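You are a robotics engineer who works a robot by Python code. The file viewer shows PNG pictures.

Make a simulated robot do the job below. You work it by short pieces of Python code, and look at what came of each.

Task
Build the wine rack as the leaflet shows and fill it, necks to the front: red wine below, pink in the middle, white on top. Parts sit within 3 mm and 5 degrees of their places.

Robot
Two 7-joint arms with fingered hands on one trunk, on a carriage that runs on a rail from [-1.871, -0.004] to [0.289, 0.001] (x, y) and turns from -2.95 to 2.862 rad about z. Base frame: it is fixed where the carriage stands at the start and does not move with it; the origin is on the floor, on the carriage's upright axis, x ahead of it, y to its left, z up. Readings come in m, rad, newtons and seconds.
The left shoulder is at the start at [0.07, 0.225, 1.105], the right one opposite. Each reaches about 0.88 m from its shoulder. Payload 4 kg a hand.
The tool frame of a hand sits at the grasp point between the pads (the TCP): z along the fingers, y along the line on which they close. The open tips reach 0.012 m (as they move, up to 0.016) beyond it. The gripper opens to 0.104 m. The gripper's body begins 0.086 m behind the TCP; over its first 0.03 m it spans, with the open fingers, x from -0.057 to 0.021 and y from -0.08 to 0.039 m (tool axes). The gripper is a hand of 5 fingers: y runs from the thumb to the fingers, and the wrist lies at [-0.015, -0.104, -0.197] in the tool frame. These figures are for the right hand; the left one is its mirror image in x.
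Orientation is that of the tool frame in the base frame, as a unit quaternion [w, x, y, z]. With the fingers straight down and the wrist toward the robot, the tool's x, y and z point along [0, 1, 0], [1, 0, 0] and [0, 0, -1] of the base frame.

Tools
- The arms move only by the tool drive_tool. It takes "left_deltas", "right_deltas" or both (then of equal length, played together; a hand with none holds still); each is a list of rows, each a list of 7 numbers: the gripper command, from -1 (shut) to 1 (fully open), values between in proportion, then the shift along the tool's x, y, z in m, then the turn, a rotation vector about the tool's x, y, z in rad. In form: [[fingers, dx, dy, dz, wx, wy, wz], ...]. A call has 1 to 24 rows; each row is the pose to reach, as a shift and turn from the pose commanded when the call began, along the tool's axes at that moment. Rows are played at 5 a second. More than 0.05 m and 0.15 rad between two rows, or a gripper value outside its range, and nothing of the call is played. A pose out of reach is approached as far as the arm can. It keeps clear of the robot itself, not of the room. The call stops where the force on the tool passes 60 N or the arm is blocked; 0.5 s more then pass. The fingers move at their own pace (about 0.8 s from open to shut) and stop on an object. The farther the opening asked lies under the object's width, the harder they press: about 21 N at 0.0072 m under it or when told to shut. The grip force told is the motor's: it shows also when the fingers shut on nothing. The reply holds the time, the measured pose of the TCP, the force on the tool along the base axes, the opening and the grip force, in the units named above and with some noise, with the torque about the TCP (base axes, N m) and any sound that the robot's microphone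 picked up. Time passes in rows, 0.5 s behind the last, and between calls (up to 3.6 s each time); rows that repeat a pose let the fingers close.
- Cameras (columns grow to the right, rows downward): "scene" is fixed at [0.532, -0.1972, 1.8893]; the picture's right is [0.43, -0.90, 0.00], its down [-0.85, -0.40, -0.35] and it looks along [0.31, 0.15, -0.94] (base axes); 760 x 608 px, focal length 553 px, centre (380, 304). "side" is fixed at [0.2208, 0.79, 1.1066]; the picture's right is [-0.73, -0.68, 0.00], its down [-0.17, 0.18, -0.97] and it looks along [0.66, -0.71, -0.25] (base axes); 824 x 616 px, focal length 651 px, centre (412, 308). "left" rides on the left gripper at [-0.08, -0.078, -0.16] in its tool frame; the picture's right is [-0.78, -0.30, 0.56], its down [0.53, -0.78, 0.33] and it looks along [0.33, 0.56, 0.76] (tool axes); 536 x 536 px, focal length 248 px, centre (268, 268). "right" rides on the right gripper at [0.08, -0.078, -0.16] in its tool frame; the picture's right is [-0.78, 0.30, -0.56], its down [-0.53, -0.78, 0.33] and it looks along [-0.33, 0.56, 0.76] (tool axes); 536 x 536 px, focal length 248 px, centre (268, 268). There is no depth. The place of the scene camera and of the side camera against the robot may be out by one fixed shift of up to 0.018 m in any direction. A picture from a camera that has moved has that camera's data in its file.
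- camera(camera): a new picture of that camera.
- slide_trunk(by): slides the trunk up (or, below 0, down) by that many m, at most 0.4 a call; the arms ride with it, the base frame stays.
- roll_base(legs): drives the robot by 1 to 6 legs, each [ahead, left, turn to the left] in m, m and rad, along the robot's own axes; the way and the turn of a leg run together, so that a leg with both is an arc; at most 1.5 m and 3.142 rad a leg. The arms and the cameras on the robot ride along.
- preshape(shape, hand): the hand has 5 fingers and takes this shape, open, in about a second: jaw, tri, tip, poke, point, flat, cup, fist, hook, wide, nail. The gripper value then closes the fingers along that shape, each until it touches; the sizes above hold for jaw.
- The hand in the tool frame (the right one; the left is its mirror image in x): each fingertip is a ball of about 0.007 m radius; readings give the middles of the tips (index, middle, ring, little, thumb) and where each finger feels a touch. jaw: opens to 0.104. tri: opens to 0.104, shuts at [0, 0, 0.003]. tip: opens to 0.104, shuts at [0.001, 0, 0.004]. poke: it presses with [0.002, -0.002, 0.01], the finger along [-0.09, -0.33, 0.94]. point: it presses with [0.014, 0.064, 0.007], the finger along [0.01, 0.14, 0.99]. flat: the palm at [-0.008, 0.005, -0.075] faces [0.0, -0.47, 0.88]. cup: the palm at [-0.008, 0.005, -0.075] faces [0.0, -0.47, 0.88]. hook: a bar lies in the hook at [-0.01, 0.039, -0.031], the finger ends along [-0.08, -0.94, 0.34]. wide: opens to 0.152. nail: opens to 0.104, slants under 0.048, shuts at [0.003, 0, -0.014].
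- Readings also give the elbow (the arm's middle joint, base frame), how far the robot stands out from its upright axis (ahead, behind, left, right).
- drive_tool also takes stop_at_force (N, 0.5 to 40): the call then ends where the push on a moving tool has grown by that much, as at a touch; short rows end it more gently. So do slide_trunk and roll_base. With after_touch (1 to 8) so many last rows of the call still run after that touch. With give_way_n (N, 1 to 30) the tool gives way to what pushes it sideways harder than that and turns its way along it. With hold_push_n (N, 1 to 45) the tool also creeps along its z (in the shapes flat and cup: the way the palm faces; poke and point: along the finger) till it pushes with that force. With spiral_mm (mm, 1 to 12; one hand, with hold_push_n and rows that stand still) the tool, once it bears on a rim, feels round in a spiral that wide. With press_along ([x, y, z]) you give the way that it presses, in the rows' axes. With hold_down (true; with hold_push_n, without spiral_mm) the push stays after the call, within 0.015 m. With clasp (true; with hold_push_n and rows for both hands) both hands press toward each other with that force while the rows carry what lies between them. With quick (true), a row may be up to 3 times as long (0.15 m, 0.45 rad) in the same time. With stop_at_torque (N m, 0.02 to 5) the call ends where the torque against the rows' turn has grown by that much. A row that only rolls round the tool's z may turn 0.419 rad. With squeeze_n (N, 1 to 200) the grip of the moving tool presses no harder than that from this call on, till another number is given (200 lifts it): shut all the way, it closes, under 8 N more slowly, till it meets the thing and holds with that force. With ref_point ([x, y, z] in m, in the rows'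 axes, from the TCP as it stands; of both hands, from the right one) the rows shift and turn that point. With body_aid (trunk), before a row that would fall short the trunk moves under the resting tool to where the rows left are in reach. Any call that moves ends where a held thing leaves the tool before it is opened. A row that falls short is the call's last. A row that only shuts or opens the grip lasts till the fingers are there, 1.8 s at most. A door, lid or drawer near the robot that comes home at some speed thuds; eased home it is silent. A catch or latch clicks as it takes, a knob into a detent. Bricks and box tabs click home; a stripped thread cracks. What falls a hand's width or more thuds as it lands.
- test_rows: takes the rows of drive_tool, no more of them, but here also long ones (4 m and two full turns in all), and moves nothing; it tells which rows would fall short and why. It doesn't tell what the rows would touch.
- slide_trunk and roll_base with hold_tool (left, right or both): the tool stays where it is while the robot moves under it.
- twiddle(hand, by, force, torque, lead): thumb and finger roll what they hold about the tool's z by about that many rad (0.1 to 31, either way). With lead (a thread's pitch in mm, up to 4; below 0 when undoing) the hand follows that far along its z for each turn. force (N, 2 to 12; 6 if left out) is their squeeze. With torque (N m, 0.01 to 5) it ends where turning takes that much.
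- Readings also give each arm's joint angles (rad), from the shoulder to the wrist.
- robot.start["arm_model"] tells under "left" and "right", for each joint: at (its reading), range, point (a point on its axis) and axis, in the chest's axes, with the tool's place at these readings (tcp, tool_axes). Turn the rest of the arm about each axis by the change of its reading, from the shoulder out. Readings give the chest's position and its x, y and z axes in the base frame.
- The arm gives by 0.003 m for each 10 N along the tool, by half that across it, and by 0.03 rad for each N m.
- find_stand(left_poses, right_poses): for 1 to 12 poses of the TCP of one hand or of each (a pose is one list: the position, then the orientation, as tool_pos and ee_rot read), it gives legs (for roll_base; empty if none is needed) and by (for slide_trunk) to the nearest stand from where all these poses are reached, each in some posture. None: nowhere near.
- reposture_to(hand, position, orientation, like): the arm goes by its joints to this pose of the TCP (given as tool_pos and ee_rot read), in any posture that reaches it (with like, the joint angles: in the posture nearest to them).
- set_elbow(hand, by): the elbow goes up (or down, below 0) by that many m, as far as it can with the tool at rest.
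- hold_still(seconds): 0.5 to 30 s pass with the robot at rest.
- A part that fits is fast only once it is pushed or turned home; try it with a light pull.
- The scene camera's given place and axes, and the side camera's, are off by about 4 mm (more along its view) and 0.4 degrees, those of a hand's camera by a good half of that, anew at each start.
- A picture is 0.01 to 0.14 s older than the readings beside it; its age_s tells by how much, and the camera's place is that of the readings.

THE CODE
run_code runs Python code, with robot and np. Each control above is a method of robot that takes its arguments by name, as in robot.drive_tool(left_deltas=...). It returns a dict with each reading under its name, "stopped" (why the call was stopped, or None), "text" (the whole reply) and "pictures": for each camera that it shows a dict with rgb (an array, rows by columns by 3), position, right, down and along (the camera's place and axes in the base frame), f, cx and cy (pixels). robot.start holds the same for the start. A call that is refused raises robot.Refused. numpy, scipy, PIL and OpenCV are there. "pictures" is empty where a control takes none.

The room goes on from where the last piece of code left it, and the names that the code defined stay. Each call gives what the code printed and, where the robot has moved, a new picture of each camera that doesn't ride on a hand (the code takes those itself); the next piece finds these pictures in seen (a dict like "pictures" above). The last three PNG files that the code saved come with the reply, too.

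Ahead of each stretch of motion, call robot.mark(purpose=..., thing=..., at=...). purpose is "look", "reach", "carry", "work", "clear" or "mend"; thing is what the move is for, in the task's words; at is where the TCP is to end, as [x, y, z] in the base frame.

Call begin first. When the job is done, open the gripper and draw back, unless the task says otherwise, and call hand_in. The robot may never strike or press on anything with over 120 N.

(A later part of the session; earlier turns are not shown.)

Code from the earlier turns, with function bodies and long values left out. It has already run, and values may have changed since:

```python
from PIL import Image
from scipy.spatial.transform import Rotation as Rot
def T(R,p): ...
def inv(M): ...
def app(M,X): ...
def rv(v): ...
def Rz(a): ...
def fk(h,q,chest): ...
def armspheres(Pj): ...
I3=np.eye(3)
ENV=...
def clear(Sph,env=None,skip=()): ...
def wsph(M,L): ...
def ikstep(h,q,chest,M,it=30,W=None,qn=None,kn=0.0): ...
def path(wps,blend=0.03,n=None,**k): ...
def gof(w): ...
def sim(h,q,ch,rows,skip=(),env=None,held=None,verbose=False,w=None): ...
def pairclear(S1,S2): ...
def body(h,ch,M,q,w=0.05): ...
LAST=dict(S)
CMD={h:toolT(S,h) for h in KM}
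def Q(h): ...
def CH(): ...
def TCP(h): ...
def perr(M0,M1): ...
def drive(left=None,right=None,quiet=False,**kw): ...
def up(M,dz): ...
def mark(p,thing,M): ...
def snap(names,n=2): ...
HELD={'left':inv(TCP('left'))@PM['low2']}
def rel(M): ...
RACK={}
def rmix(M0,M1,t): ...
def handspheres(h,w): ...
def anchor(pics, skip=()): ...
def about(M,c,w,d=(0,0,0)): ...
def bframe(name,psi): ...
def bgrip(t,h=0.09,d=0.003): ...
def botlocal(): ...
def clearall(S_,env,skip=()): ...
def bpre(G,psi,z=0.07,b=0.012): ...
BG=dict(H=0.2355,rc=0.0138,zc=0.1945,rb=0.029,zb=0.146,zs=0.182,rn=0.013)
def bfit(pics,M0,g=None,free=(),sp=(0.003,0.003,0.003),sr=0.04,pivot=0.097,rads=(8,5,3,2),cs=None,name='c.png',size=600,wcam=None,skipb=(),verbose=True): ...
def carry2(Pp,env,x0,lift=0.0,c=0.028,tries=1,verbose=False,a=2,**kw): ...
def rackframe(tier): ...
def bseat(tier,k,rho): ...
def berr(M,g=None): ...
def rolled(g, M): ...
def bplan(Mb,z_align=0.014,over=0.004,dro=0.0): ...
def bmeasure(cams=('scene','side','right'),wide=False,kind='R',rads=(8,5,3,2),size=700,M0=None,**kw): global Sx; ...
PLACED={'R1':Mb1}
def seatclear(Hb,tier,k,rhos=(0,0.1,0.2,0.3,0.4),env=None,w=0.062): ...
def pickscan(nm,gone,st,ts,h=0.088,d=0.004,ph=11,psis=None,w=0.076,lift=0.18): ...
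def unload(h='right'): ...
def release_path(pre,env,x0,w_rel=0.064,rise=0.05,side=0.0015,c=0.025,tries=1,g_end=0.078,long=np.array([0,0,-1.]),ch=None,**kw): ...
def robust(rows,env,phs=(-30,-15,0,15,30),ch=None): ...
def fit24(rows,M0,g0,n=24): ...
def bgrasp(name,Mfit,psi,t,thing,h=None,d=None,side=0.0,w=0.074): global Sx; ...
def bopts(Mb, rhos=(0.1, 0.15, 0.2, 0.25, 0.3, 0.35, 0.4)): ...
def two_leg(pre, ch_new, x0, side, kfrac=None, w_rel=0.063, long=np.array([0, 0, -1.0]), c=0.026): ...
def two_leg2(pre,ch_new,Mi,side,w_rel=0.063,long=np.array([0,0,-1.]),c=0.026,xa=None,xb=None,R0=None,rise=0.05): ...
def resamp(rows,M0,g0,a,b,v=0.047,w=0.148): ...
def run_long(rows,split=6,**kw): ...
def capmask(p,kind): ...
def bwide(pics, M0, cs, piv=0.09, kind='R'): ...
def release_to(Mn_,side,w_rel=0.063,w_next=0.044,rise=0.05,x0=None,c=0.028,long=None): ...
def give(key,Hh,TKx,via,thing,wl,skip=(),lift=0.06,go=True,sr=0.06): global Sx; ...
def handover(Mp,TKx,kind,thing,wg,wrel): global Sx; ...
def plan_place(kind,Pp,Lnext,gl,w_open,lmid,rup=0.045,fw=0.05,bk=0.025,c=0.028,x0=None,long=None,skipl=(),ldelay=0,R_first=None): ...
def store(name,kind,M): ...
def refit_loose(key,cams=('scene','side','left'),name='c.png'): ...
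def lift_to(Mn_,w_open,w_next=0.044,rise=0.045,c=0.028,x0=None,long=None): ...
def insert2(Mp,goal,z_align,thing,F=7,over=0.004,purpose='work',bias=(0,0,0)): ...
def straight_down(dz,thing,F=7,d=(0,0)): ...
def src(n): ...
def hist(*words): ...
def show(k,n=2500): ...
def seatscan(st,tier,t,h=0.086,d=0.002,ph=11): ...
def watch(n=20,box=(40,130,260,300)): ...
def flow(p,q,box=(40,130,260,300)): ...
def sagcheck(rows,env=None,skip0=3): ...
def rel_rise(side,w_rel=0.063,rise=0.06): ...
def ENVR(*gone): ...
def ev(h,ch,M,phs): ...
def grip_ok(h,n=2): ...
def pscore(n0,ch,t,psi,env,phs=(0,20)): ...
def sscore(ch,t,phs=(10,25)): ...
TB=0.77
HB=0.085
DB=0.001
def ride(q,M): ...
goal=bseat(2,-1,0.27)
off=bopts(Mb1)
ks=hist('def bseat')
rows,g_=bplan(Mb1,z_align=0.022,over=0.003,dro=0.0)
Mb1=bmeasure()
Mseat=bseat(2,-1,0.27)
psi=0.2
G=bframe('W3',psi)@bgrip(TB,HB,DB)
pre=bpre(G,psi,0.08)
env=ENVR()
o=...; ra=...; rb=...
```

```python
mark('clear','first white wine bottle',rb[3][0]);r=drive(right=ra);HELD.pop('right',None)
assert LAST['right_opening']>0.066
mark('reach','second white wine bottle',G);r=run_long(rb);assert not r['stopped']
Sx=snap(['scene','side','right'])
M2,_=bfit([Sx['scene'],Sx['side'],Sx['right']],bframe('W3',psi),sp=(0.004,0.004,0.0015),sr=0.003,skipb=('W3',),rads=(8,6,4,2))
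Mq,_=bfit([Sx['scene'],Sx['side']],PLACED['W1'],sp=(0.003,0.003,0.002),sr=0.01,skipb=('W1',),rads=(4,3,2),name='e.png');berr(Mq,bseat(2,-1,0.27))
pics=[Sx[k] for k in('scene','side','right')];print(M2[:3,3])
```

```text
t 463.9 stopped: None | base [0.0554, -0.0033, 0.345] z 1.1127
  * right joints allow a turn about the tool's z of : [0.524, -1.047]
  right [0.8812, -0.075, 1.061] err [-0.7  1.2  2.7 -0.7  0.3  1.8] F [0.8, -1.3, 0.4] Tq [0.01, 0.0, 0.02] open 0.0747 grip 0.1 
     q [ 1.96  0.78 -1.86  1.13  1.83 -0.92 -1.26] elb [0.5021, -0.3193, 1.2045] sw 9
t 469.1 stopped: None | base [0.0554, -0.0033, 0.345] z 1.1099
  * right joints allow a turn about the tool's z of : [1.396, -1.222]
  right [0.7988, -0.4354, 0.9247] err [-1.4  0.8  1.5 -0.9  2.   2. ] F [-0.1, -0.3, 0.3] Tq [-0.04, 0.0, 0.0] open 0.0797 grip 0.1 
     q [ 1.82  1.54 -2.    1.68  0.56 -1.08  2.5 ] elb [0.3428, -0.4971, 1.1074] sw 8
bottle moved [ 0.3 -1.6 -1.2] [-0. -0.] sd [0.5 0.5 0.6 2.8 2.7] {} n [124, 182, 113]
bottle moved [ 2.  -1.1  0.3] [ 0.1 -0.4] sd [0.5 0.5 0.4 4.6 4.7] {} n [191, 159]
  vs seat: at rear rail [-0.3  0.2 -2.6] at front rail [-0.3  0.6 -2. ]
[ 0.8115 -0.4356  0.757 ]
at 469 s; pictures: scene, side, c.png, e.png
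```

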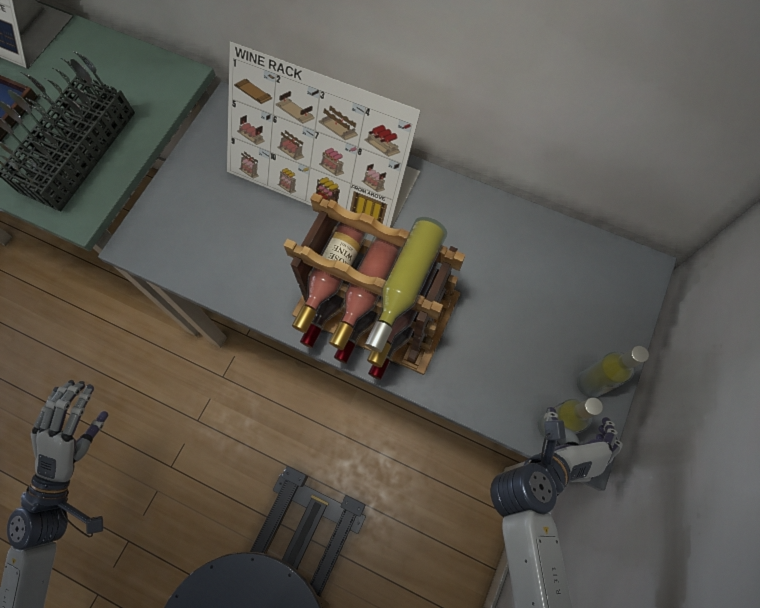

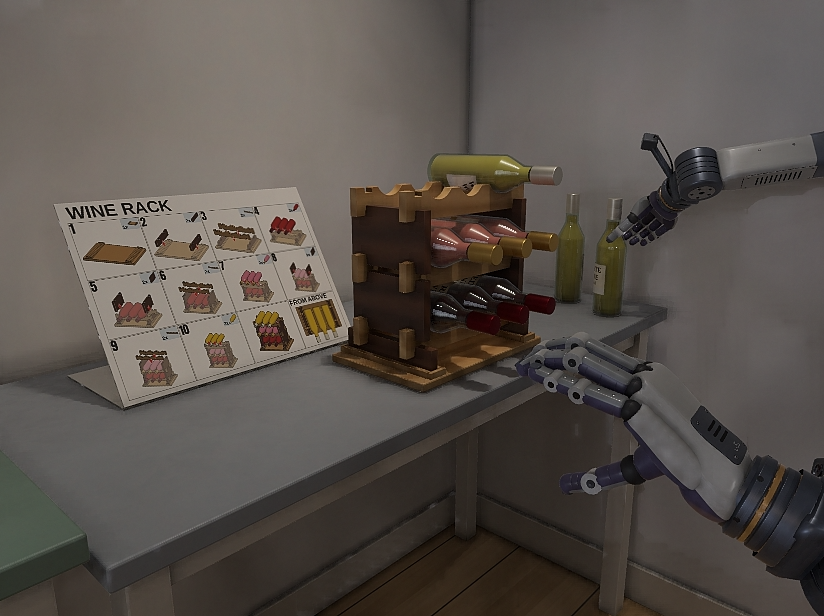

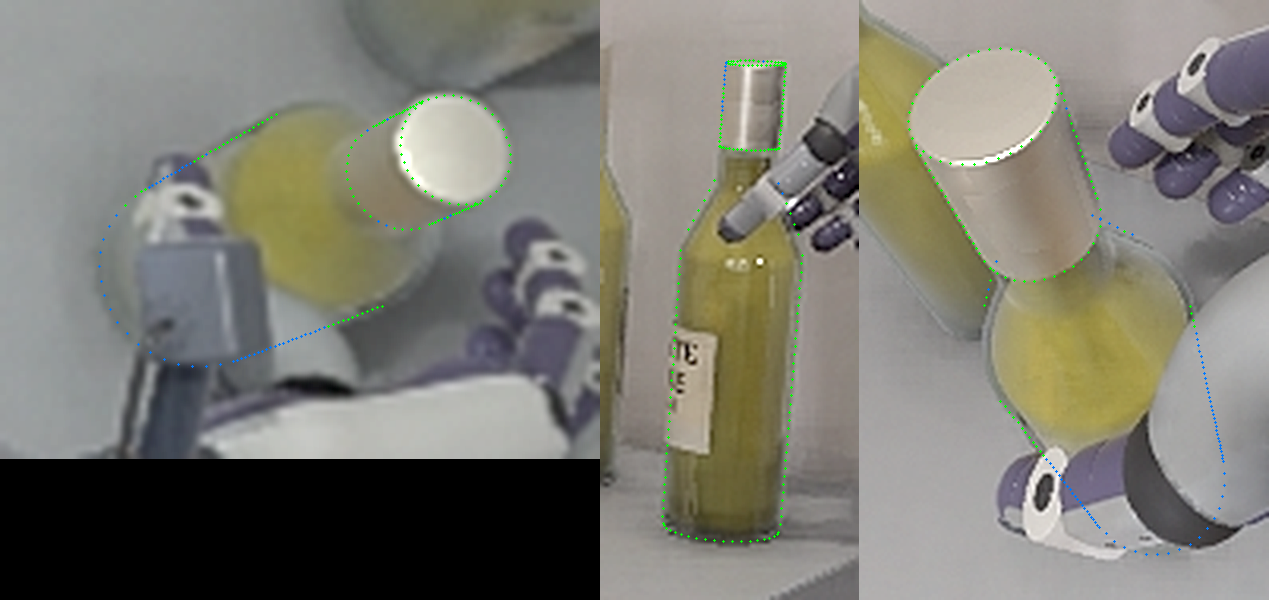

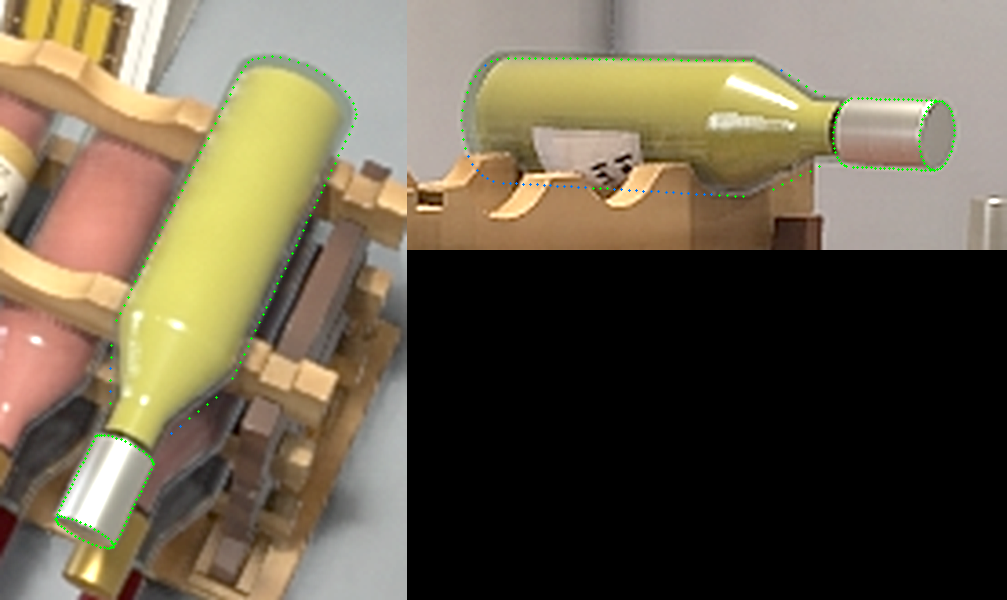

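```python
r=bgrasp('W3',M2,psi,TB,'second white wine bottle',h=HB,d=DB,side=-0.0005)
print(np.round(LAST['right_fingertips'],4).tolist())
goal=bseat(2,0,0.27);Pp=up(goal,0.04)@inv(HELD['right'])
rc,oc=carry2(Pp,ENVR(),[0.0,0.05,0.15,0.0,-0.03,0.16,0.0,0,0,0.0,0.0],lift=0.03,c=0.038,tries=2);print(len(rc));robust(rc,ENVR())
print([(int(clear(a[1],ENVR(),('table',))[0]*1000),)+clear(a[1],ENVR(),('table',))[1:] for a in oc]);sagcheck(rc)
print('pair',min(pairclear(a[1],body('left',CH(),TCP('left'),Q('left'),0.104)) for a in oc))
print(np.round([np.r_[M[:3,3],a[0]] for (M,g),a in zip(rc,oc)],2))
```

```text
right n 5 err 0.0000 lim 0.23 | hand 0.055 table s30 r4 | arm 0.029 wallR s4 r0 | q [ 1.67  1.42 -2.12  1.55  0.45 -0.94  2.77] elb [ 0.38 -0.48  1.11]
t 472.8 stopped: None | base [0.0554, -0.0033, 0.345] z 1.1143
  * left_mean force : [-0.07, 0.01, 0.0]
  * right_mean force : [0.51, -0.56, -0.1]
  * right_touch : [[0.0046, 0.0265, 0.0028], [-0.0092, 0.0287, 0.0035], [-0.0254, 0.0254, 0.0027], None, [-0.0001, -0.03, 0.0021]]
  * right joints allow a turn about the tool's z of : [2.094, -1.222]
  right [0.8136, -0.4344, 0.8442] err [ 0.2  1.   2.  -4.1  3.2  4.4] F [-0.2, -0.4, 0.0] Tq [-0.08, 0.0, -0.01] open 0.0483 grip 20.9 
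     q [ 1.64  1.42 -2.09  1.55  0.44 -0.94  2.77] elb [0.3759, -0.4779, 1.1105] sw 20
off [ 1.2  0.5  1.  -3.5  1.7  3. ] grip ok True
bottle moved [-0.7 -0.3 -0.4] [-0.7  0.4] sd [0.6 0.8 0.3 6.9 5.7] {} n [133, 116]
[[0.0065, 0.0318, 0.0039], [-0.0107, 0.0327, 0.0048], [-0.0265, 0.0304, -0.0009], [-0.043, 0.0269, -0.0118], [-0.0009, -0.035, 0.0028]]
opt cost 1.606 minclear 0.023 [ 0.04  -0.055 -0.014 -0.005  0.09   0.291 -0.02   0.018 -0.006  0.04  -0.002]
right n 25 err 0.0000 lim 0.27 | hand 0.023 W1 s40 r24 | arm 0.041 wallR s4 r1 | q [ 1.99  0.62 -1.88  1.07  1.8  -0.92 -1.14] elb [ 0.51 -0.27  1.23]
25
robust ['-30: 0.075 wallR r1', '-15: 0.050 wallR r1', '0: 0.038 wallR r1', '15: 0.040 wallR r0', '30: 0.055 wallR r0']
[(42, 'wallR', 92), (40, 'wallR', 92), (43, 'wallR', 92), (46, 'wallR', 92), (48, 'wallR', 92), (50, 'wallR', 92), (53, 'wallR', 92), (57, 'wallR', 92), (62, 'wallR', 92), (61, 'r2F', 75), (49, 'r2F', 75), (46, 'r2F', 74), (47, 'r2F', 73), (44, 'W1', 75), (43, 'W1', 74), (44, 'W1', 73), (44, 'W1', 72), (44, 'W1', 70), (41, 'W1', 80), (37, 'W1', 80), (35, 'W1', 80), (32, 'W1', 80), (28, 'W1', 81), (25, 'W1', 81), (22, 'W1', 40)]
['[0, 0, 0] 0.026 W1 r23', '[0, -8, 0] 0.018 r2B r24', '[0, 6, 0] 0.024 r2F r24', '[5, 0, 0] 0.022 W1 r23', '[-5, 0, 0] 0.024 W1 r24']
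pair 0.4234262309022424
[[ 0.81 -0.44  0.86  1.66  1.43 -2.07  1.57  0.46 -0.96  2.73]
 [ 0.82 -0.43  0.88  1.71  1.44 -2.06  1.59  0.47 -0.98  2.62]
 [ 0.83 -0.41  0.89  1.73  1.42 -2.05  1.6   0.46 -0.98  2.49]
 [ 0.83 -0.39  0.91  1.76  1.41 -2.05  1.62  0.45 -0.98  2.35]
 [ 0.84 -0.37  0.93  1.8   1.4  -2.04  1.63  0.45 -0.98  2.2 ]
 [ 0.84 -0.35  0.95  1.84  1.38 -2.03  1.65  0.46 -0.97  2.05]
 [ 0.85 -0.33  0.97  1.88  1.37 -2.03  1.66  0.49 -0.95  1.89]
 [ 0.85 -0.31  0.99  1.93  1.35 -2.02  1.67  0.53 -0.93  1.72]
 [ 0.85 -0.29  1.01  1.97  1.32 -2.02  1.67  0.58 -0.91  1.55]
 [ 0.85 -0.27  1.03  2.02  1.29 -2.01  1.66  0.65 -0.89  1.38]
 [ 0.86 -0.25  1.05  2.06  1.25 -2.01  1.65  0.73 -0.86  1.21]
 [ 0.86 -0.22  1.07  2.1   1.2  -2.01  1.62  0.83 -0.84  1.03]
 [ 0.86 -0.2   1.09  2.14  1.16 -2.02  1.59  0.93 -0.82  0.84]
 [ 0.86 -0.18  1.11  2.17  1.1  -2.02  1.55  1.05 -0.79  0.65]
 [ 0.86 -0.16  1.12  2.19  1.05 -2.02  1.5   1.17 -0.78  0.45]
 [ 0.86 -0.14  1.14  2.2   0.99 -2.02  1.45  1.29 -0.77  0.25]
 [ 0.86 -0.12  1.15  2.2   0.93 -2.    1.39  1.41 -0.78  0.05]
 [ 0.87 -0.1   1.15  2.19  0.88 -1.98  1.33  1.52 -0.79 -0.16]
 [ 0.87 -0.08  1.16  2.17  0.82 -1.95  1.27  1.61 -0.82 -0.35]
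 [ 0.87 -0.06  1.16  2.14  0.77 -1.93  1.21  1.68 -0.85 -0.53]
 [ 0.87 -0.04  1.15  2.11  0.72 -1.9   1.16  1.74 -0.88 -0.7 ]
 [ 0.87 -0.03  1.14  2.08  0.68 -1.89  1.12  1.77 -0.9  -0.86]
 [ 0.88 -0.02  1.12  2.04  0.65 -1.88  1.09  1.79 -0.91 -1.  ]
 [ 0.88 -0.01  1.1   2.    0.63 -1.88  1.08  1.79 -0.91 -1.09]
 [ 0.88 -0.    1.09  1.99  0.62 -1.88  1.07  1.8  -0.92 -1.14]]
at 473 s; pictures: scene, side, c.png
```

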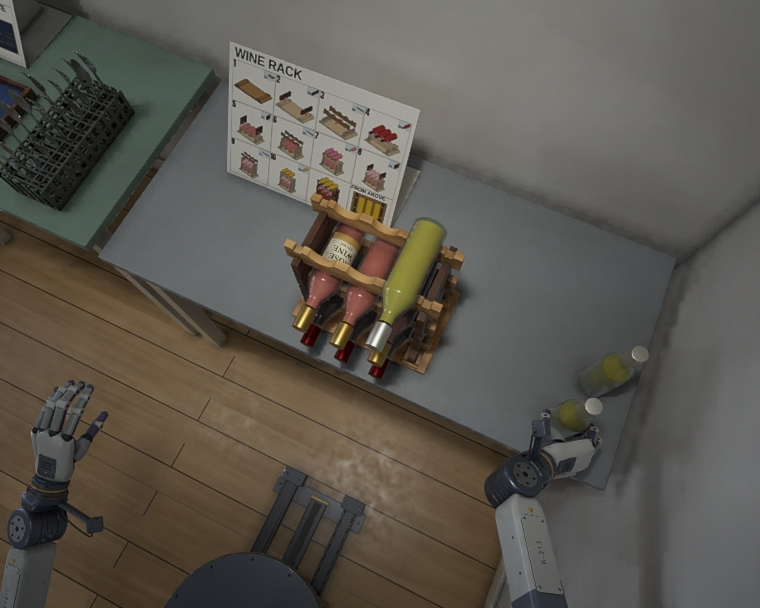

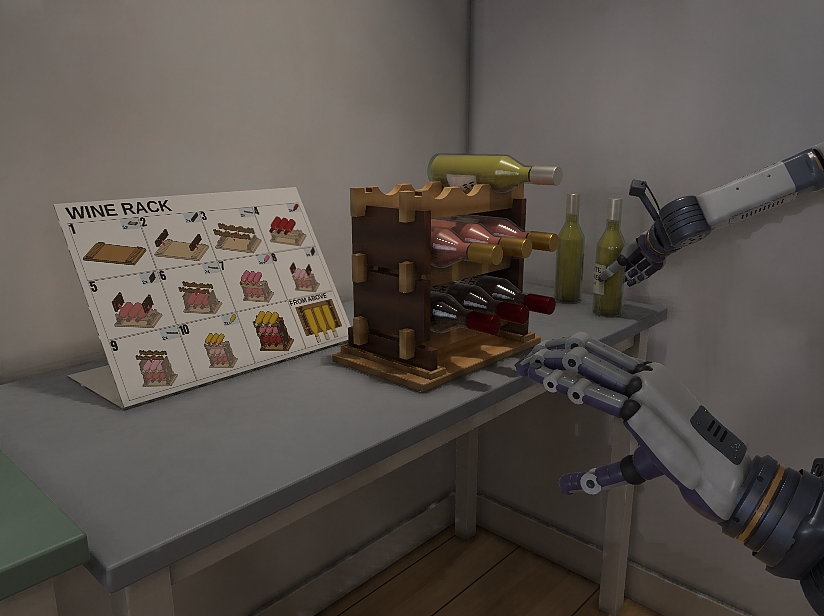

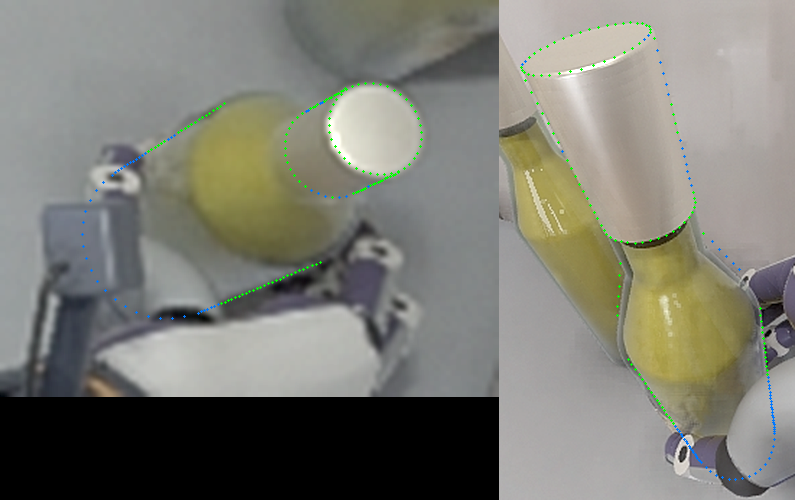

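```python
print([int(clear(a[1],{'table':ENV['table']})[0]*1000) for a in oc[:8]])
mark('carry','second white wine bottle',goal@inv(HELD['right']))
r=run_long(rc)
print(np.round(LAST['right_fingertips'],4).tolist())
Mb1=bmeasure(wide=True,cams=('scene','side','right'));off=bopts(Mb1);print(off)
```

```text
[8, 29, 42, 58, 77, 98, 121, 145]
t 478.7 stopped: None | base [0.0555, -0.0033, 0.345] z 1.1132
  * right_touch : [[0.0049, 0.0258, 0.0029], [-0.0097, 0.0273, 0.0037], [-0.0258, 0.0228, 0.0008], None, [0.0001, -0.0298, 0.0024]]
  * right joints allow a turn about the tool's z of : [3.491, -0.698]
  right [0.8773, -0.0026, 1.0934] err [-1.7  2.   0.9  0.2  3.5  1.9] F [-0.5, 0.0, -7.1] Tq [0.01, 0.04, 0.03] open 0.046 grip 20.9 
     q [ 1.97  0.63 -1.83  1.08  1.76 -0.94 -1.13] elb [0.5112, -0.2698, 1.2192] sw 10
[[0.0068, 0.0288, 0.0038], [-0.0107, 0.0327, 0.0048], [-0.028, 0.0273, 0.0], [-0.043, 0.0269, -0.0118], [0.0011, -0.0347, 0.0034]]
pic shifts [[-0.0, -0.4, -0.2], [-0.7, 0.3, 0.4], [-1.0, 1.2, -0.0]]
coarse 1.59 [-2.1 11.3] [ 3.   0.8 -0.6]
bottle moved [0.2 2.6 0.3] [ 1.2 -0. ] sd [ 1.2  0.9  0.3  8.  10.1] {} n [61, 64, 94]
  change [ 2.   2.2  3.1 -0.8 11.2 -0.1]
  vs seat: at rear rail [-6.1  4.  52.4] at front rail [-4.2 -2.7 34.3]
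dro -0.25 rho 0.03 | shut f 19.1 th -0.9 rest 49.6 | open f 19.1 th -2.7
dro -0.20 rho 0.08 | shut f 18.1 th 0.2 rest 53.0 | open f 17.9 th -1.5
dro -0.15 rho 0.13 | shut f 16.7 th 1.5 rest 56.4 | open f 16.4 th -0.6
dro -0.10 rho 0.18 | shut f 15.5 th 2.8 rest 59.8 | open f 15.0 th 0.2
dro -0.05 rho 0.23 | shut f 14.3 th 3.7 rest 58.4 | open f 13.7 th 0.7
dro -0.00 rho 0.28 | shut f 13.1 th 4.7 rest 56.7 | open f 12.3 th 1.1
dro 0.05 rho 0.33 | shut f 11.6 th 5.2 rest 54.9 | open f 10.7 th 1.7
dro 0.10 rho 0.38 | shut f 10.2 th 5.8 rest 52.9 | open f 9.3 th 2.5
dro 0.15 rho 0.43 | shut f 8.9 th 6.6 rest 50.9 | open f 7.9 th 3.4
dro 0.20 rho 0.48 | shut f 7.2 th 7.4 rest 48.6 | open f 6.1 th 4.5
dro 0.25 rho 0.53 | shut f 5.5 th 8.4 rest 46.3 | open f 4.5 th 5.8
-0.001975000000000001
at 479 s; pictures: scene, side, c.png
```

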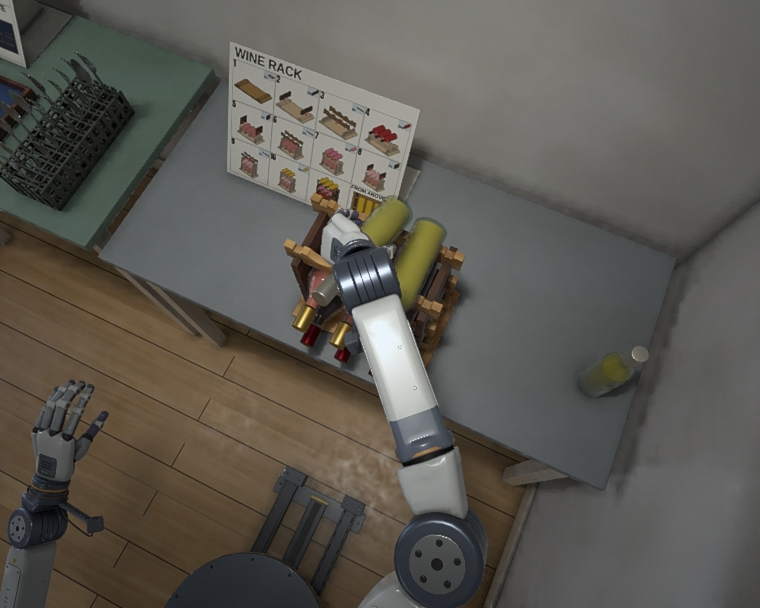

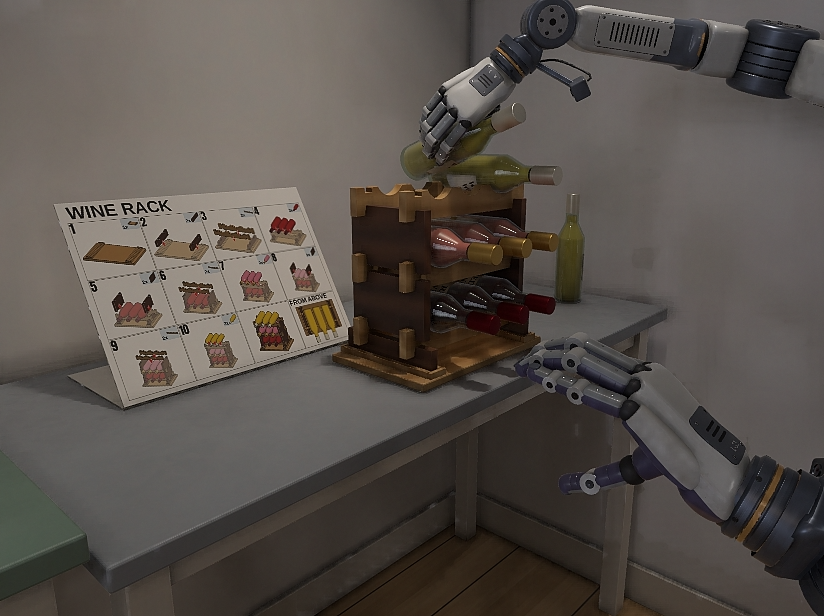

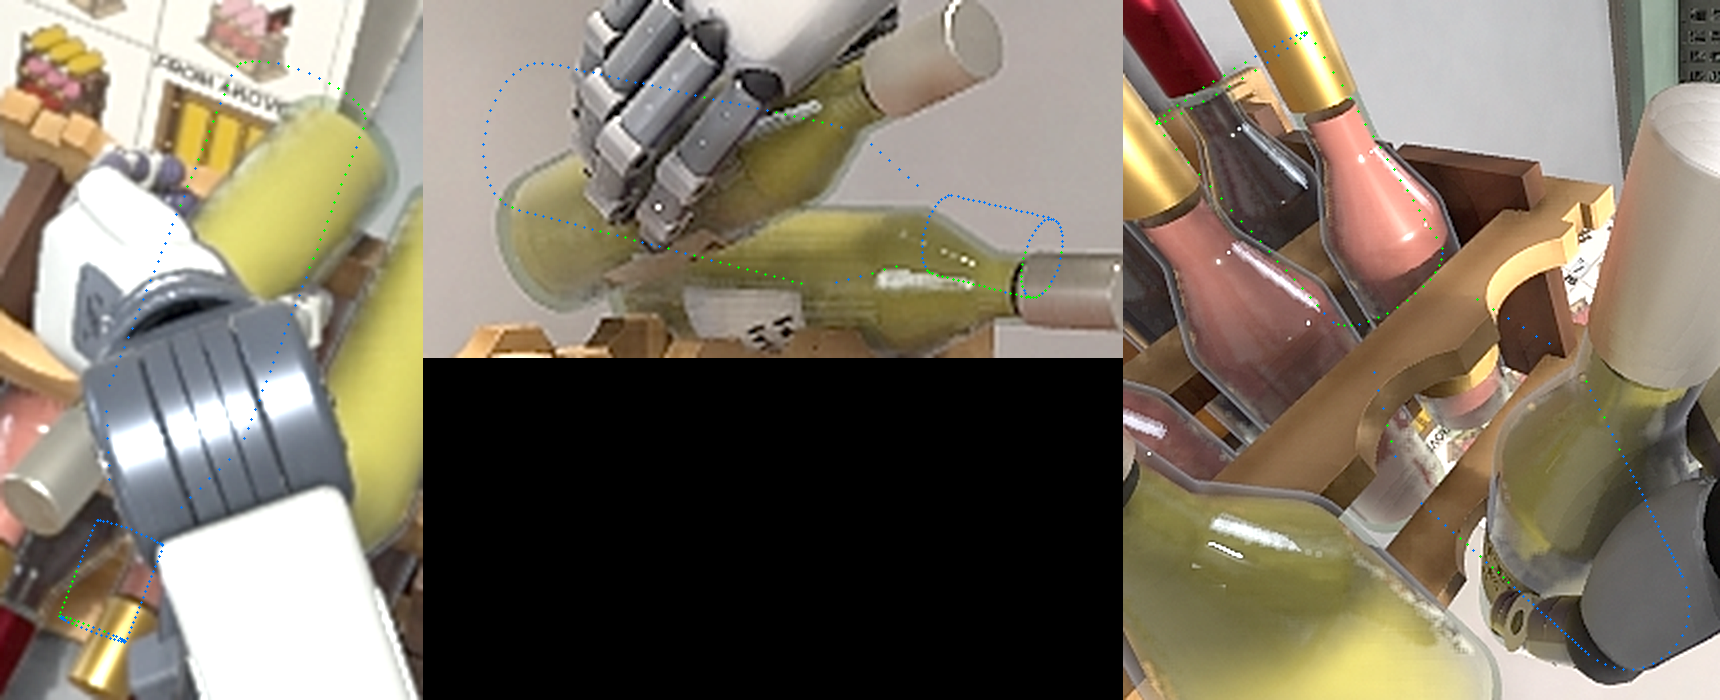

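```python
Hb0=HELD['right'].copy()
pics=[Sx[k] for k in('scene','side','right')];cs=anchor(pics)
def tri2(obs):
    A=np.zeros((3,3));b=np.zeros(3)
    for c,(u,v) in obs:
        d=np.array(c['along'])+np.array(c['right'])*(u-c['cx'])/c['f']+np.array(c['down'])*(v-c['cy'])/c['f'];d/=np.linalg.norm(d);P_=np.eye(3)-np.outer(d,d);A+=P_;b+=P_@np.array(c['position'])
    return np.linalg.solve(A,b)
ct=tri2([(cs[0],(321,297)),(cs[1],(518,112))]);bt=tri2([(cs[0],(396,210)),(cs[1],(413,161))]);print(ct,bt,np.linalg.norm(ct-bt))
Mold=up(goal,0.04);z=(ct-bt)/np.linalg.norm(ct-bt);ax=np.cross(Mold[:3,2],z);Rr=rv(ax/np.linalg.norm(ax)*np.arcsin(np.linalg.norm(ax)))
M0=T(Rr@Mold[:3,:3],ct-z*BG['H']);print(rel(inv(Mold@T(I3,[0,0,.095]))@M0@T(I3,[0,0,.095])))
Mb1,_=bfit(pics,M0,cs=cs,rads=(8,5,3,2),size=700);berr(Mb1)
print(rel(inv(Mold@T(I3,[0,0,.095]))@Mb1@T(I3,[0,0,.095])))
HELD['right']=inv(TCP('right'))@Mb1
Bs=wsph(Mb1,botlocal());print(clear(Bs,ENVR()))
Image.fromarray(Sx['right']['rgb']).resize((1072,1072)).save('d.png')
```

```text
[0.7468 0.0114 1.1443] [ 0.962  -0.0104  1.0728] 0.22782501112726442
[ -5.1   0.8  -7.7   0.9 -19.2  -0. ]
bottle moved [3.2 0.6 2.9] [ 0.5 -0.8] sd [0.4 0.7 0.2 5.8 3.3] {} n [83, 162, 145]
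  vs seat: at rear rail [-0.4 -8.6 20.3] at front rail [ 5.6  2.8 52.7]
[ -3.1   1.4  -3.9   1.4 -20.    0.1]
(0.0037049368289175013, 'r2B', 11)
at 479 s; pictures: c.png, d.png
```

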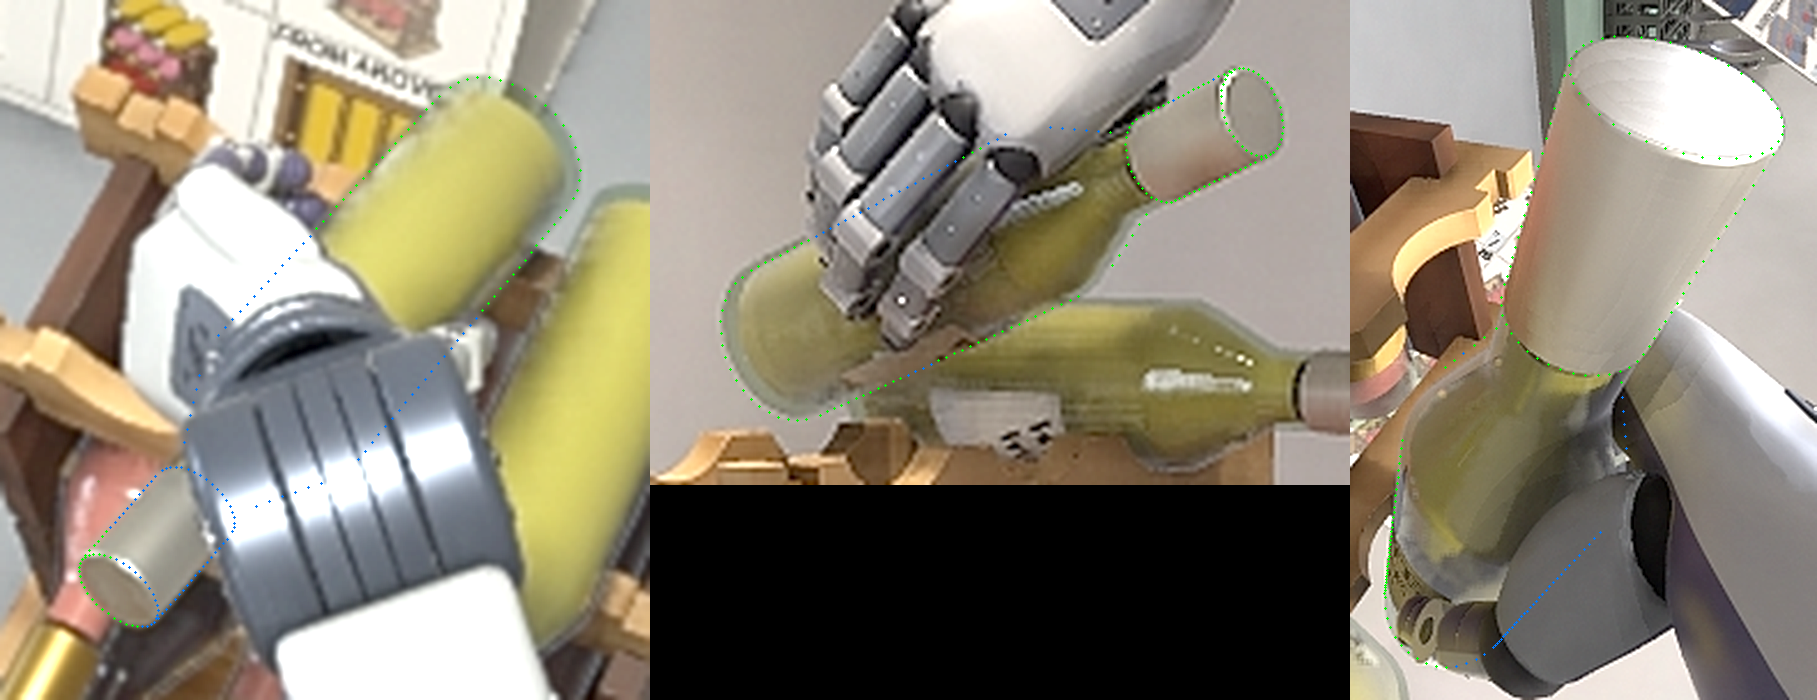

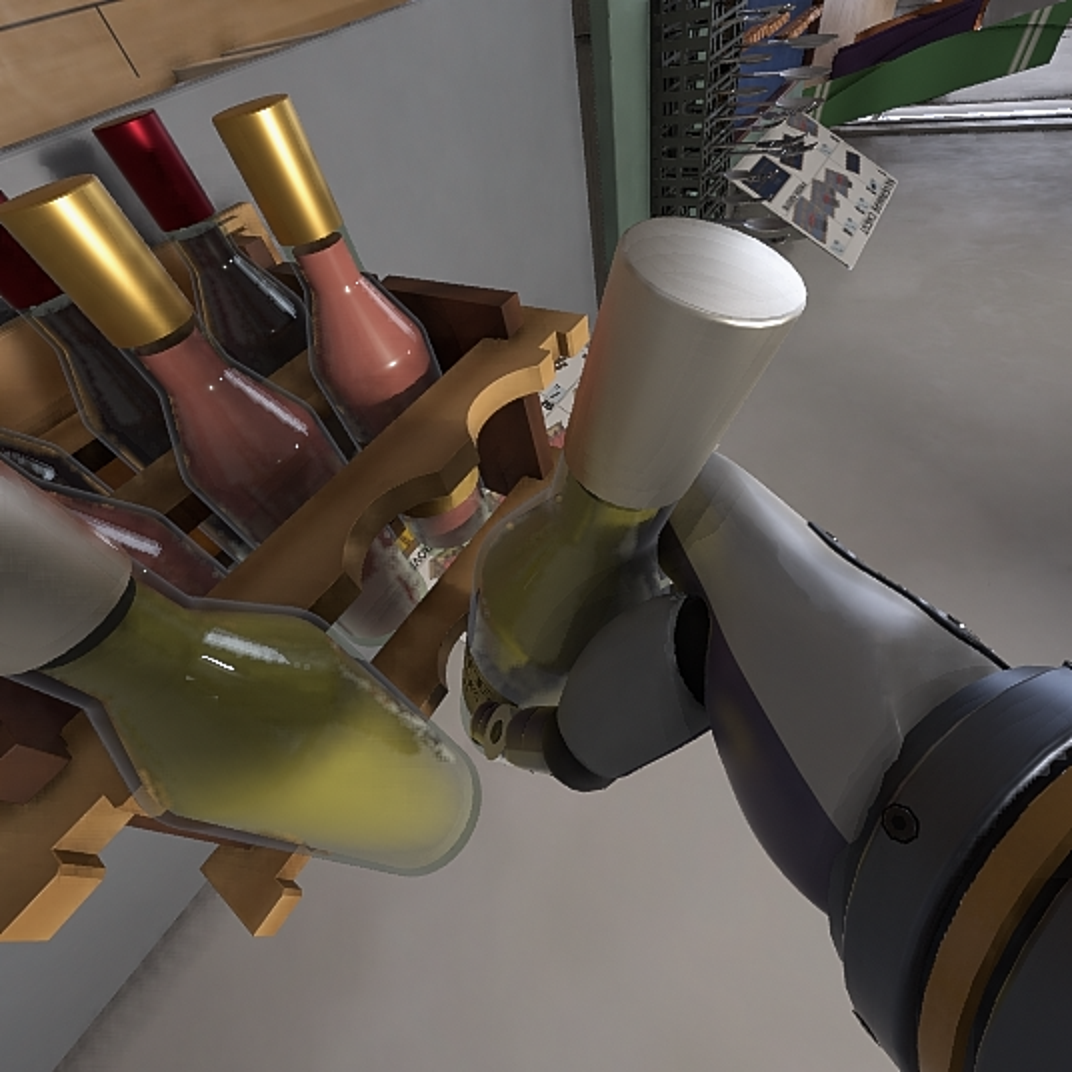

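```python
off=bopts(Mb1);print(off)
envB={'W':('bottle',Mb1,None)};d=clearall(wsph(TCP('right'),handspheres('right',0.05)),envB);print('hand to held bottle',np.round(d[44:62]*1000).tolist())
print('pinch in bottle frame',np.round(app(inv(Mb1),TCP('right')[:3,3])*1000,1))
for dro in(0,0.05,0.1,0.15):
    g=rolled(goal,Mb1)@T(Rz(dro)[:3,:3],[0,0,0]);M=g@inv(HELD['right']);Hs=wsph(M@T(I3,[0,off,0]),handspheres('right',0.052));d=clearall(Hs,ENVR())
    q=Q('right')
    for u in np.linspace(0,1,6)[1:]: q,e=ikstep('right',q,CH(),T(rmix(CMD['right'],M,u),CMD['right'][:3,3]*(1-u)+M[:3,3]*u))
    print(dro,np.round(M[:3,3],3),np.round(q,2),'arm',clear(armspheres(fk('right',q,CH())[1]),ENVR()))
    print('  ',[(i,int(d[i]*1000),clear(Hs[i:i+1],ENVR())[1]) for i in np.argsort(d)[:14]])
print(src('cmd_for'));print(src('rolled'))
```

```text
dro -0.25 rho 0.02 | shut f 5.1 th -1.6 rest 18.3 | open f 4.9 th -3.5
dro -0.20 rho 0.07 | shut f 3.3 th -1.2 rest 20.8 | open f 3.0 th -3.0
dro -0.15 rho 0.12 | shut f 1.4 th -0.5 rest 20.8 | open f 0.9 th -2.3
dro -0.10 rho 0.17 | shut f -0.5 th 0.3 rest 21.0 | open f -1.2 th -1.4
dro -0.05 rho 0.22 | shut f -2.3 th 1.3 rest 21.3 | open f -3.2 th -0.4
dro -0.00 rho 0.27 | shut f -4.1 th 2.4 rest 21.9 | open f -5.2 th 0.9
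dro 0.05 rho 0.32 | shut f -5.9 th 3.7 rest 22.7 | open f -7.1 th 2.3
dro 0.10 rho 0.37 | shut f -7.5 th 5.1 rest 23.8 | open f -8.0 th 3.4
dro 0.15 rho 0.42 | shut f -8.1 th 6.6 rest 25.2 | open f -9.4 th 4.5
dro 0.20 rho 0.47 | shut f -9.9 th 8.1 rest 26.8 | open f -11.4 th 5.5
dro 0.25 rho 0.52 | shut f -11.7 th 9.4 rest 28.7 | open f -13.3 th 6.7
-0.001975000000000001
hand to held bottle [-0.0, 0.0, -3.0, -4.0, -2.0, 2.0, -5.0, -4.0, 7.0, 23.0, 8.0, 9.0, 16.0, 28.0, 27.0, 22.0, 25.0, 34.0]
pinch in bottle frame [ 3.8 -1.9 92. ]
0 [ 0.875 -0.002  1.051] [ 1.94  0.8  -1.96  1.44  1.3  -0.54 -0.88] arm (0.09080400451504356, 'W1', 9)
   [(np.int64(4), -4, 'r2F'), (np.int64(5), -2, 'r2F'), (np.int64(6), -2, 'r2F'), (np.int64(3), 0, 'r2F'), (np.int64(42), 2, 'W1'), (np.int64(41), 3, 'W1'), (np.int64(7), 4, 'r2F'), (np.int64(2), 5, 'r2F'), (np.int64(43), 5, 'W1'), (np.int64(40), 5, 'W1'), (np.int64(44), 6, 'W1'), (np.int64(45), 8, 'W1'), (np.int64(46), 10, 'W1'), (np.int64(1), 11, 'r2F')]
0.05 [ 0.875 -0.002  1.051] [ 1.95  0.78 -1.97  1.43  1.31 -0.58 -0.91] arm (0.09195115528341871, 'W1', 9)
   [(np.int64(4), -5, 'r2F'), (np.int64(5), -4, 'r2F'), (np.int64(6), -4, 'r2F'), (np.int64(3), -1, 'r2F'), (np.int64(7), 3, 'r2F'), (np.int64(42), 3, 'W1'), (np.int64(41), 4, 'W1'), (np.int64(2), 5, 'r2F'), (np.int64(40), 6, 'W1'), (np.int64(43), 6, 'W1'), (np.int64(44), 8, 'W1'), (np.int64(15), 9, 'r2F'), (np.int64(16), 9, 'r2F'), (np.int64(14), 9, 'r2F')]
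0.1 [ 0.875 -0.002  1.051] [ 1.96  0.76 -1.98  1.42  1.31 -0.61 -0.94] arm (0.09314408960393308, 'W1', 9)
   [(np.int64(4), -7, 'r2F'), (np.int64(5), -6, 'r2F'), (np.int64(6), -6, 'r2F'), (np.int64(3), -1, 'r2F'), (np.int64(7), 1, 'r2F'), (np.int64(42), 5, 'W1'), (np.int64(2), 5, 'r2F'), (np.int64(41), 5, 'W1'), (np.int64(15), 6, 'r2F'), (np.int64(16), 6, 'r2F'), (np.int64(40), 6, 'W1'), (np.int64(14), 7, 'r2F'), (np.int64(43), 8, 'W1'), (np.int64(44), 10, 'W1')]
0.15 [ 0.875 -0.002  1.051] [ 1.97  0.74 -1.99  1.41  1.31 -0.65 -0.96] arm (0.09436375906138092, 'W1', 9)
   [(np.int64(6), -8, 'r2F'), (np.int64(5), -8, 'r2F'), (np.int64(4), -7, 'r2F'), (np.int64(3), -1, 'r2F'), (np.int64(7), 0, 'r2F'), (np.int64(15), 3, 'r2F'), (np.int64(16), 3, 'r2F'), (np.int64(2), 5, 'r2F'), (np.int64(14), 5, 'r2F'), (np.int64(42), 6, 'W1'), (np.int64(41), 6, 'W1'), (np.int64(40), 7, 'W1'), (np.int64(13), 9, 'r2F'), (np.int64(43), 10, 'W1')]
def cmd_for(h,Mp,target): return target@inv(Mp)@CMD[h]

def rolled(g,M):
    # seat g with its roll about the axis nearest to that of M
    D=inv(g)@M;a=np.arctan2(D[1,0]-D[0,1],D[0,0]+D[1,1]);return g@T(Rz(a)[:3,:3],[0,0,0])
at 479 s; pictures: none, as the robot has not moved
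```

```python
Hcur=HELD['right'].copy()
Horig=inv(Pp)@up(goal,0.04)
print('orig pinch',np.round(app(inv(Horig),[0,0,0])*1000,1),'now',np.round(app(inv(Hcur),[0,0,0])*1000,1))
D=Hcur@inv(Horig);rvv=Rot.from_matrix(D[:3,:3]).as_rotvec();print('rot in tool',np.degrees(rvv))
piv=np.linalg.lstsq((np.eye(3)-D[:3,:3])[np.ix_([0,2],[0,2])],D[[0,2],3],rcond=None)[0];print('pivot x,z in tool',piv)
from scipy.linalg import logm,expm
LD=logm(D).real
def Hmix(u): return expm(LD*u)@Horig
for u in(0,0.25,0.4,0.5,0.6,0.75):
    s=''
    for dro in(0,0.05,0.1):
        g=rolled(goal,Mb1)@T(Rz(dro)[:3,:3],[0,0,0]);M=g@inv(Hmix(u));d=clearall(wsph(M@T(I3,[0,off,0]),handspheres('right',0.052)),ENVR());d2=clearall(wsph(M@T(I3,[0,off+0.0015,0]),handspheres('right',0.063)),ENVR())
        s+=' | dro %.2f f %.1f/%.1f th %.1f/%.1f'%(dro,d[:40].min()*1000,d2[:40].min()*1000,d[40:50].min()*1000,d2[40:50].min()*1000)
    print('tilt %.0f'%(u*20),s,np.round(M[:3,3],4))
print(np.round(TCP('right')[:3,3],4),LAST['right_ft_force'],LAST['right_wrist_torque'])
```

```text
orig pinch [ 3.   1.2 87.9] now [ 3.8 -1.9 92. ]
rot in tool [ 1.1713 19.8632  0.8893]
pivot x,z in tool [0.0079 0.0089]
tilt 0  | dro 0.00 f 7.1/6.3 th 2.5/-0.7 | dro 0.05 f 5.6/4.6 th 3.5/0.1 | dro 0.10 f 4.2/3.1 th 4.2/1.0 [ 0.879  -0.0048  1.0527]
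tilt 5  | dro 0.00 f 4.3/3.4 th 2.9/0.1 | dro 0.05 f 2.8/1.7 th 4.0/0.8 | dro 0.10 f 1.3/0.2 th 5.0/1.7 [ 0.8779 -0.0041  1.0524]
tilt 8  | dro 0.00 f 2.6/1.7 th 2.9/0.5 | dro 0.05 f 1.0/-0.0 th 4.2/1.2 | dro 0.10 f -0.5/-1.6 th 5.4/2.1 [ 0.8773 -0.0037  1.0521]
tilt 10  | dro 0.00 f 1.5/0.5 th 2.9/0.7 | dro 0.05 f -0.1/-1.2 th 4.3/1.5 | dro 0.10 f -1.7/-2.8 th 5.4/2.3 [ 0.8769 -0.0035  1.0519]
tilt 12  | dro 0.00 f 0.4/-0.6 th 2.8/0.9 | dro 0.05 f -1.3/-2.4 th 4.3/1.8 | dro 0.10 f -2.8/-4.0 th 5.5/2.6 [ 0.8765 -0.0032  1.0517]
tilt 15  | dro 0.00 f -1.3/-2.3 th 2.6/1.0 | dro 0.05 f -3.0/-4.1 th 4.1/2.1 | dro 0.10 f -4.6/-5.7 th 5.6/2.9 [ 0.8759 -0.0029  1.0514]
[ 0.8773 -0.0026  1.0934] [-0.5, 0.0, -7.1] [0.01, 0.04, 0.03]
at 479 s; pictures: none, as the robot has not moved
```

```python
U1=0.2;gS=rolled(goal,Mb1)@T(Rz(0.02)[:3,:3],[0,0,0])
pc=app(goal,[0,0,0.0185])+np.array([0,0,-0.029]);yax=np.cross([0,0,1.],-goal[:3,2]);print(pc,yax)
def Bpose(pitch,dz=0): return up(about(gS,pc,yax*pitch),dz)
print('neck z',[app(Bpose(p),[0,0,0.2355])[2].round(4) for p in(0,0.26)])
E_=inv(TCP('right'))@CMD['right'];P0=np.radians(20*(1-U1))
def Hs_(s,dz=0): return Bpose(P0*(1-s),dz)@inv(Hmix(1-(1-U1)*s))
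seq=[Hs_(0,0.005)]+[Hs_(s) for s in np.linspace(0,0.82,6)]
for M in [TCP('right')]+seq:
    d=clearall(wsph(M@T(I3,[0,off,0]),handspheres('right',0.052)),ENVR());print(np.round(perr(TCP('right'),M),1),'f %.1f th %.1f rest %.1f'%(d[:40].min()*1000,d[40:50].min()*1000,d[50:].min()*1000))
rows=path([(CMD['right'],-1),(seq[0]@E_,-1)],n=3,a=0,b=0)+[(M@E_,-1) for M in seq[1:]]
print([int(clear(wsph(M@inv(E_)@Hcur,botlocal()),ENVR(),('r2B',))[0]*1000) for M,g in rows[:4]])
o=sim('right',Q('right'),CH(),rows,w=0.052)
```

```text
[ 0.9484 -0.0022  1.0261] [-0.0068  1.      0.    ]
neck z [np.float64(1.0551), np.float64(1.1099)]
[0. 0. 0. 0. 0. 0.] f 39.8 th 25.1 rest 88.0
[  7.3   0.7 -18.3  -2.6 -50.3 120.6] f 26.3 th 14.2 rest 63.2
[  7.3   0.7 -23.3  -2.6 -50.3 120.6] f 21.9 th 11.6 rest 58.4
[  5.9   0.4 -26.1  -7.5 -53.3 104.9] f 18.9 th 10.0 rest 56.0
[  4.6   0.1 -28.9 -11.6 -56.3  89. ] f 15.9 th 8.6 rest 53.7
[  3.5  -0.3 -31.8 -15.  -59.3  72.9] f 13.1 th 7.2 rest 51.5
[  2.5  -0.7 -34.8 -17.6 -62.4  56.7] f 10.4 th 5.9 rest 49.4
[  1.6  -1.  -37.8 -19.6 -65.4  40.4] f 7.4 th 4.7 rest 47.3
[12, 15, 17, 15]
right n 9 err 0.0000 lim 0.70 | hand 0.004 W1 s41 r8 | arm 0.110 W1 s9 r8 | q [ 1.93  0.68 -1.87  1.19  1.67 -0.81 -1.11] elb [ 0.51 -0.29  1.2 ]
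at 479 s; pictures: none, as the robot has not moved
```

```python
mark('mend','second white wine bottle (turned in the fingers)',Hs_(1))
r=drive(right=rows,stop_at_force=8)
print(np.round(LAST['right_fingertips'],4).tolist())
Sx=snap(('scene','side','right'));pics=[Sx[k] for k in('scene','side','right')];cs=anchor(pics)
print(np.round(perr(seq[-1],TCP('right')),1))
M0=TCP('right')@Hmix(1-(1-U1)*0.75)
M1=bwide(pics,M0,cs)
Mb1,_=bfit(pics,M1,cs=cs,rads=(8,5,3,2),size=700);berr(Mb1)
print('pinch',np.round(app(inv(Mb1),TCP('right')[:3,3])*1000,1),'rot in hand',np.degrees(Rot.from_matrix((inv(TCP('right'))@Mb1@inv(Horig))[:3,:3]).as_rotvec()))
```

```text
t 481.2 stopped: None | base [0.0554, -0.0033, 0.345] z 1.1121
  * right_touch : [[0.0051, 0.0258, 0.0034], [-0.0107, 0.0288, 0.0046], [-0.0256, 0.0262, 0.0014], None, [-0.0032, -0.0305, 0.0037]]
  * right joints allow a turn about the tool's z of : [3.84, -1.222]
  right [0.8798, -0.0047, 1.0588] err [-0.9  0.8  3.9  1.5 -8.9  6.3] F [0.7, 2.1, -4.2] Tq [0.0, -0.2, 0.15] open 0.046 grip 20.5 
     q [ 1.94  0.68 -1.87  1.19  1.68 -0.81 -1.11] elb [0.5119, -0.2863, 1.2034] sw 12
[[0.0068, 0.0288, 0.0038], [-0.0107, 0.0327, 0.0048], [-0.027, 0.0304, -0.0004], [-0.043, 0.0269, -0.0118], [-0.0017, -0.0355, 0.0032]]
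[  0.9  -1.1   3.2   1.5 -12.4   4.5]
coarse 1.89 [ 0.8 -3.4] [-2.  -1.5  0.6]
bottle moved [0.8 0.1 0.5] [-0.3 -0.5] sd [0.5 0.6 0.2 5.1 4.7] {} n [73, 141, 132]
  vs seat: at rear rail [ 3.7 -3.8 -0.2] at front rail [ 4.4 -0.6 11.6]
pinch [ 3.9 -0.8 90.8] rot in hand [ 0.8993 11.8449  0.7438]
at 481 s; pictures: scene, side, c.png
```

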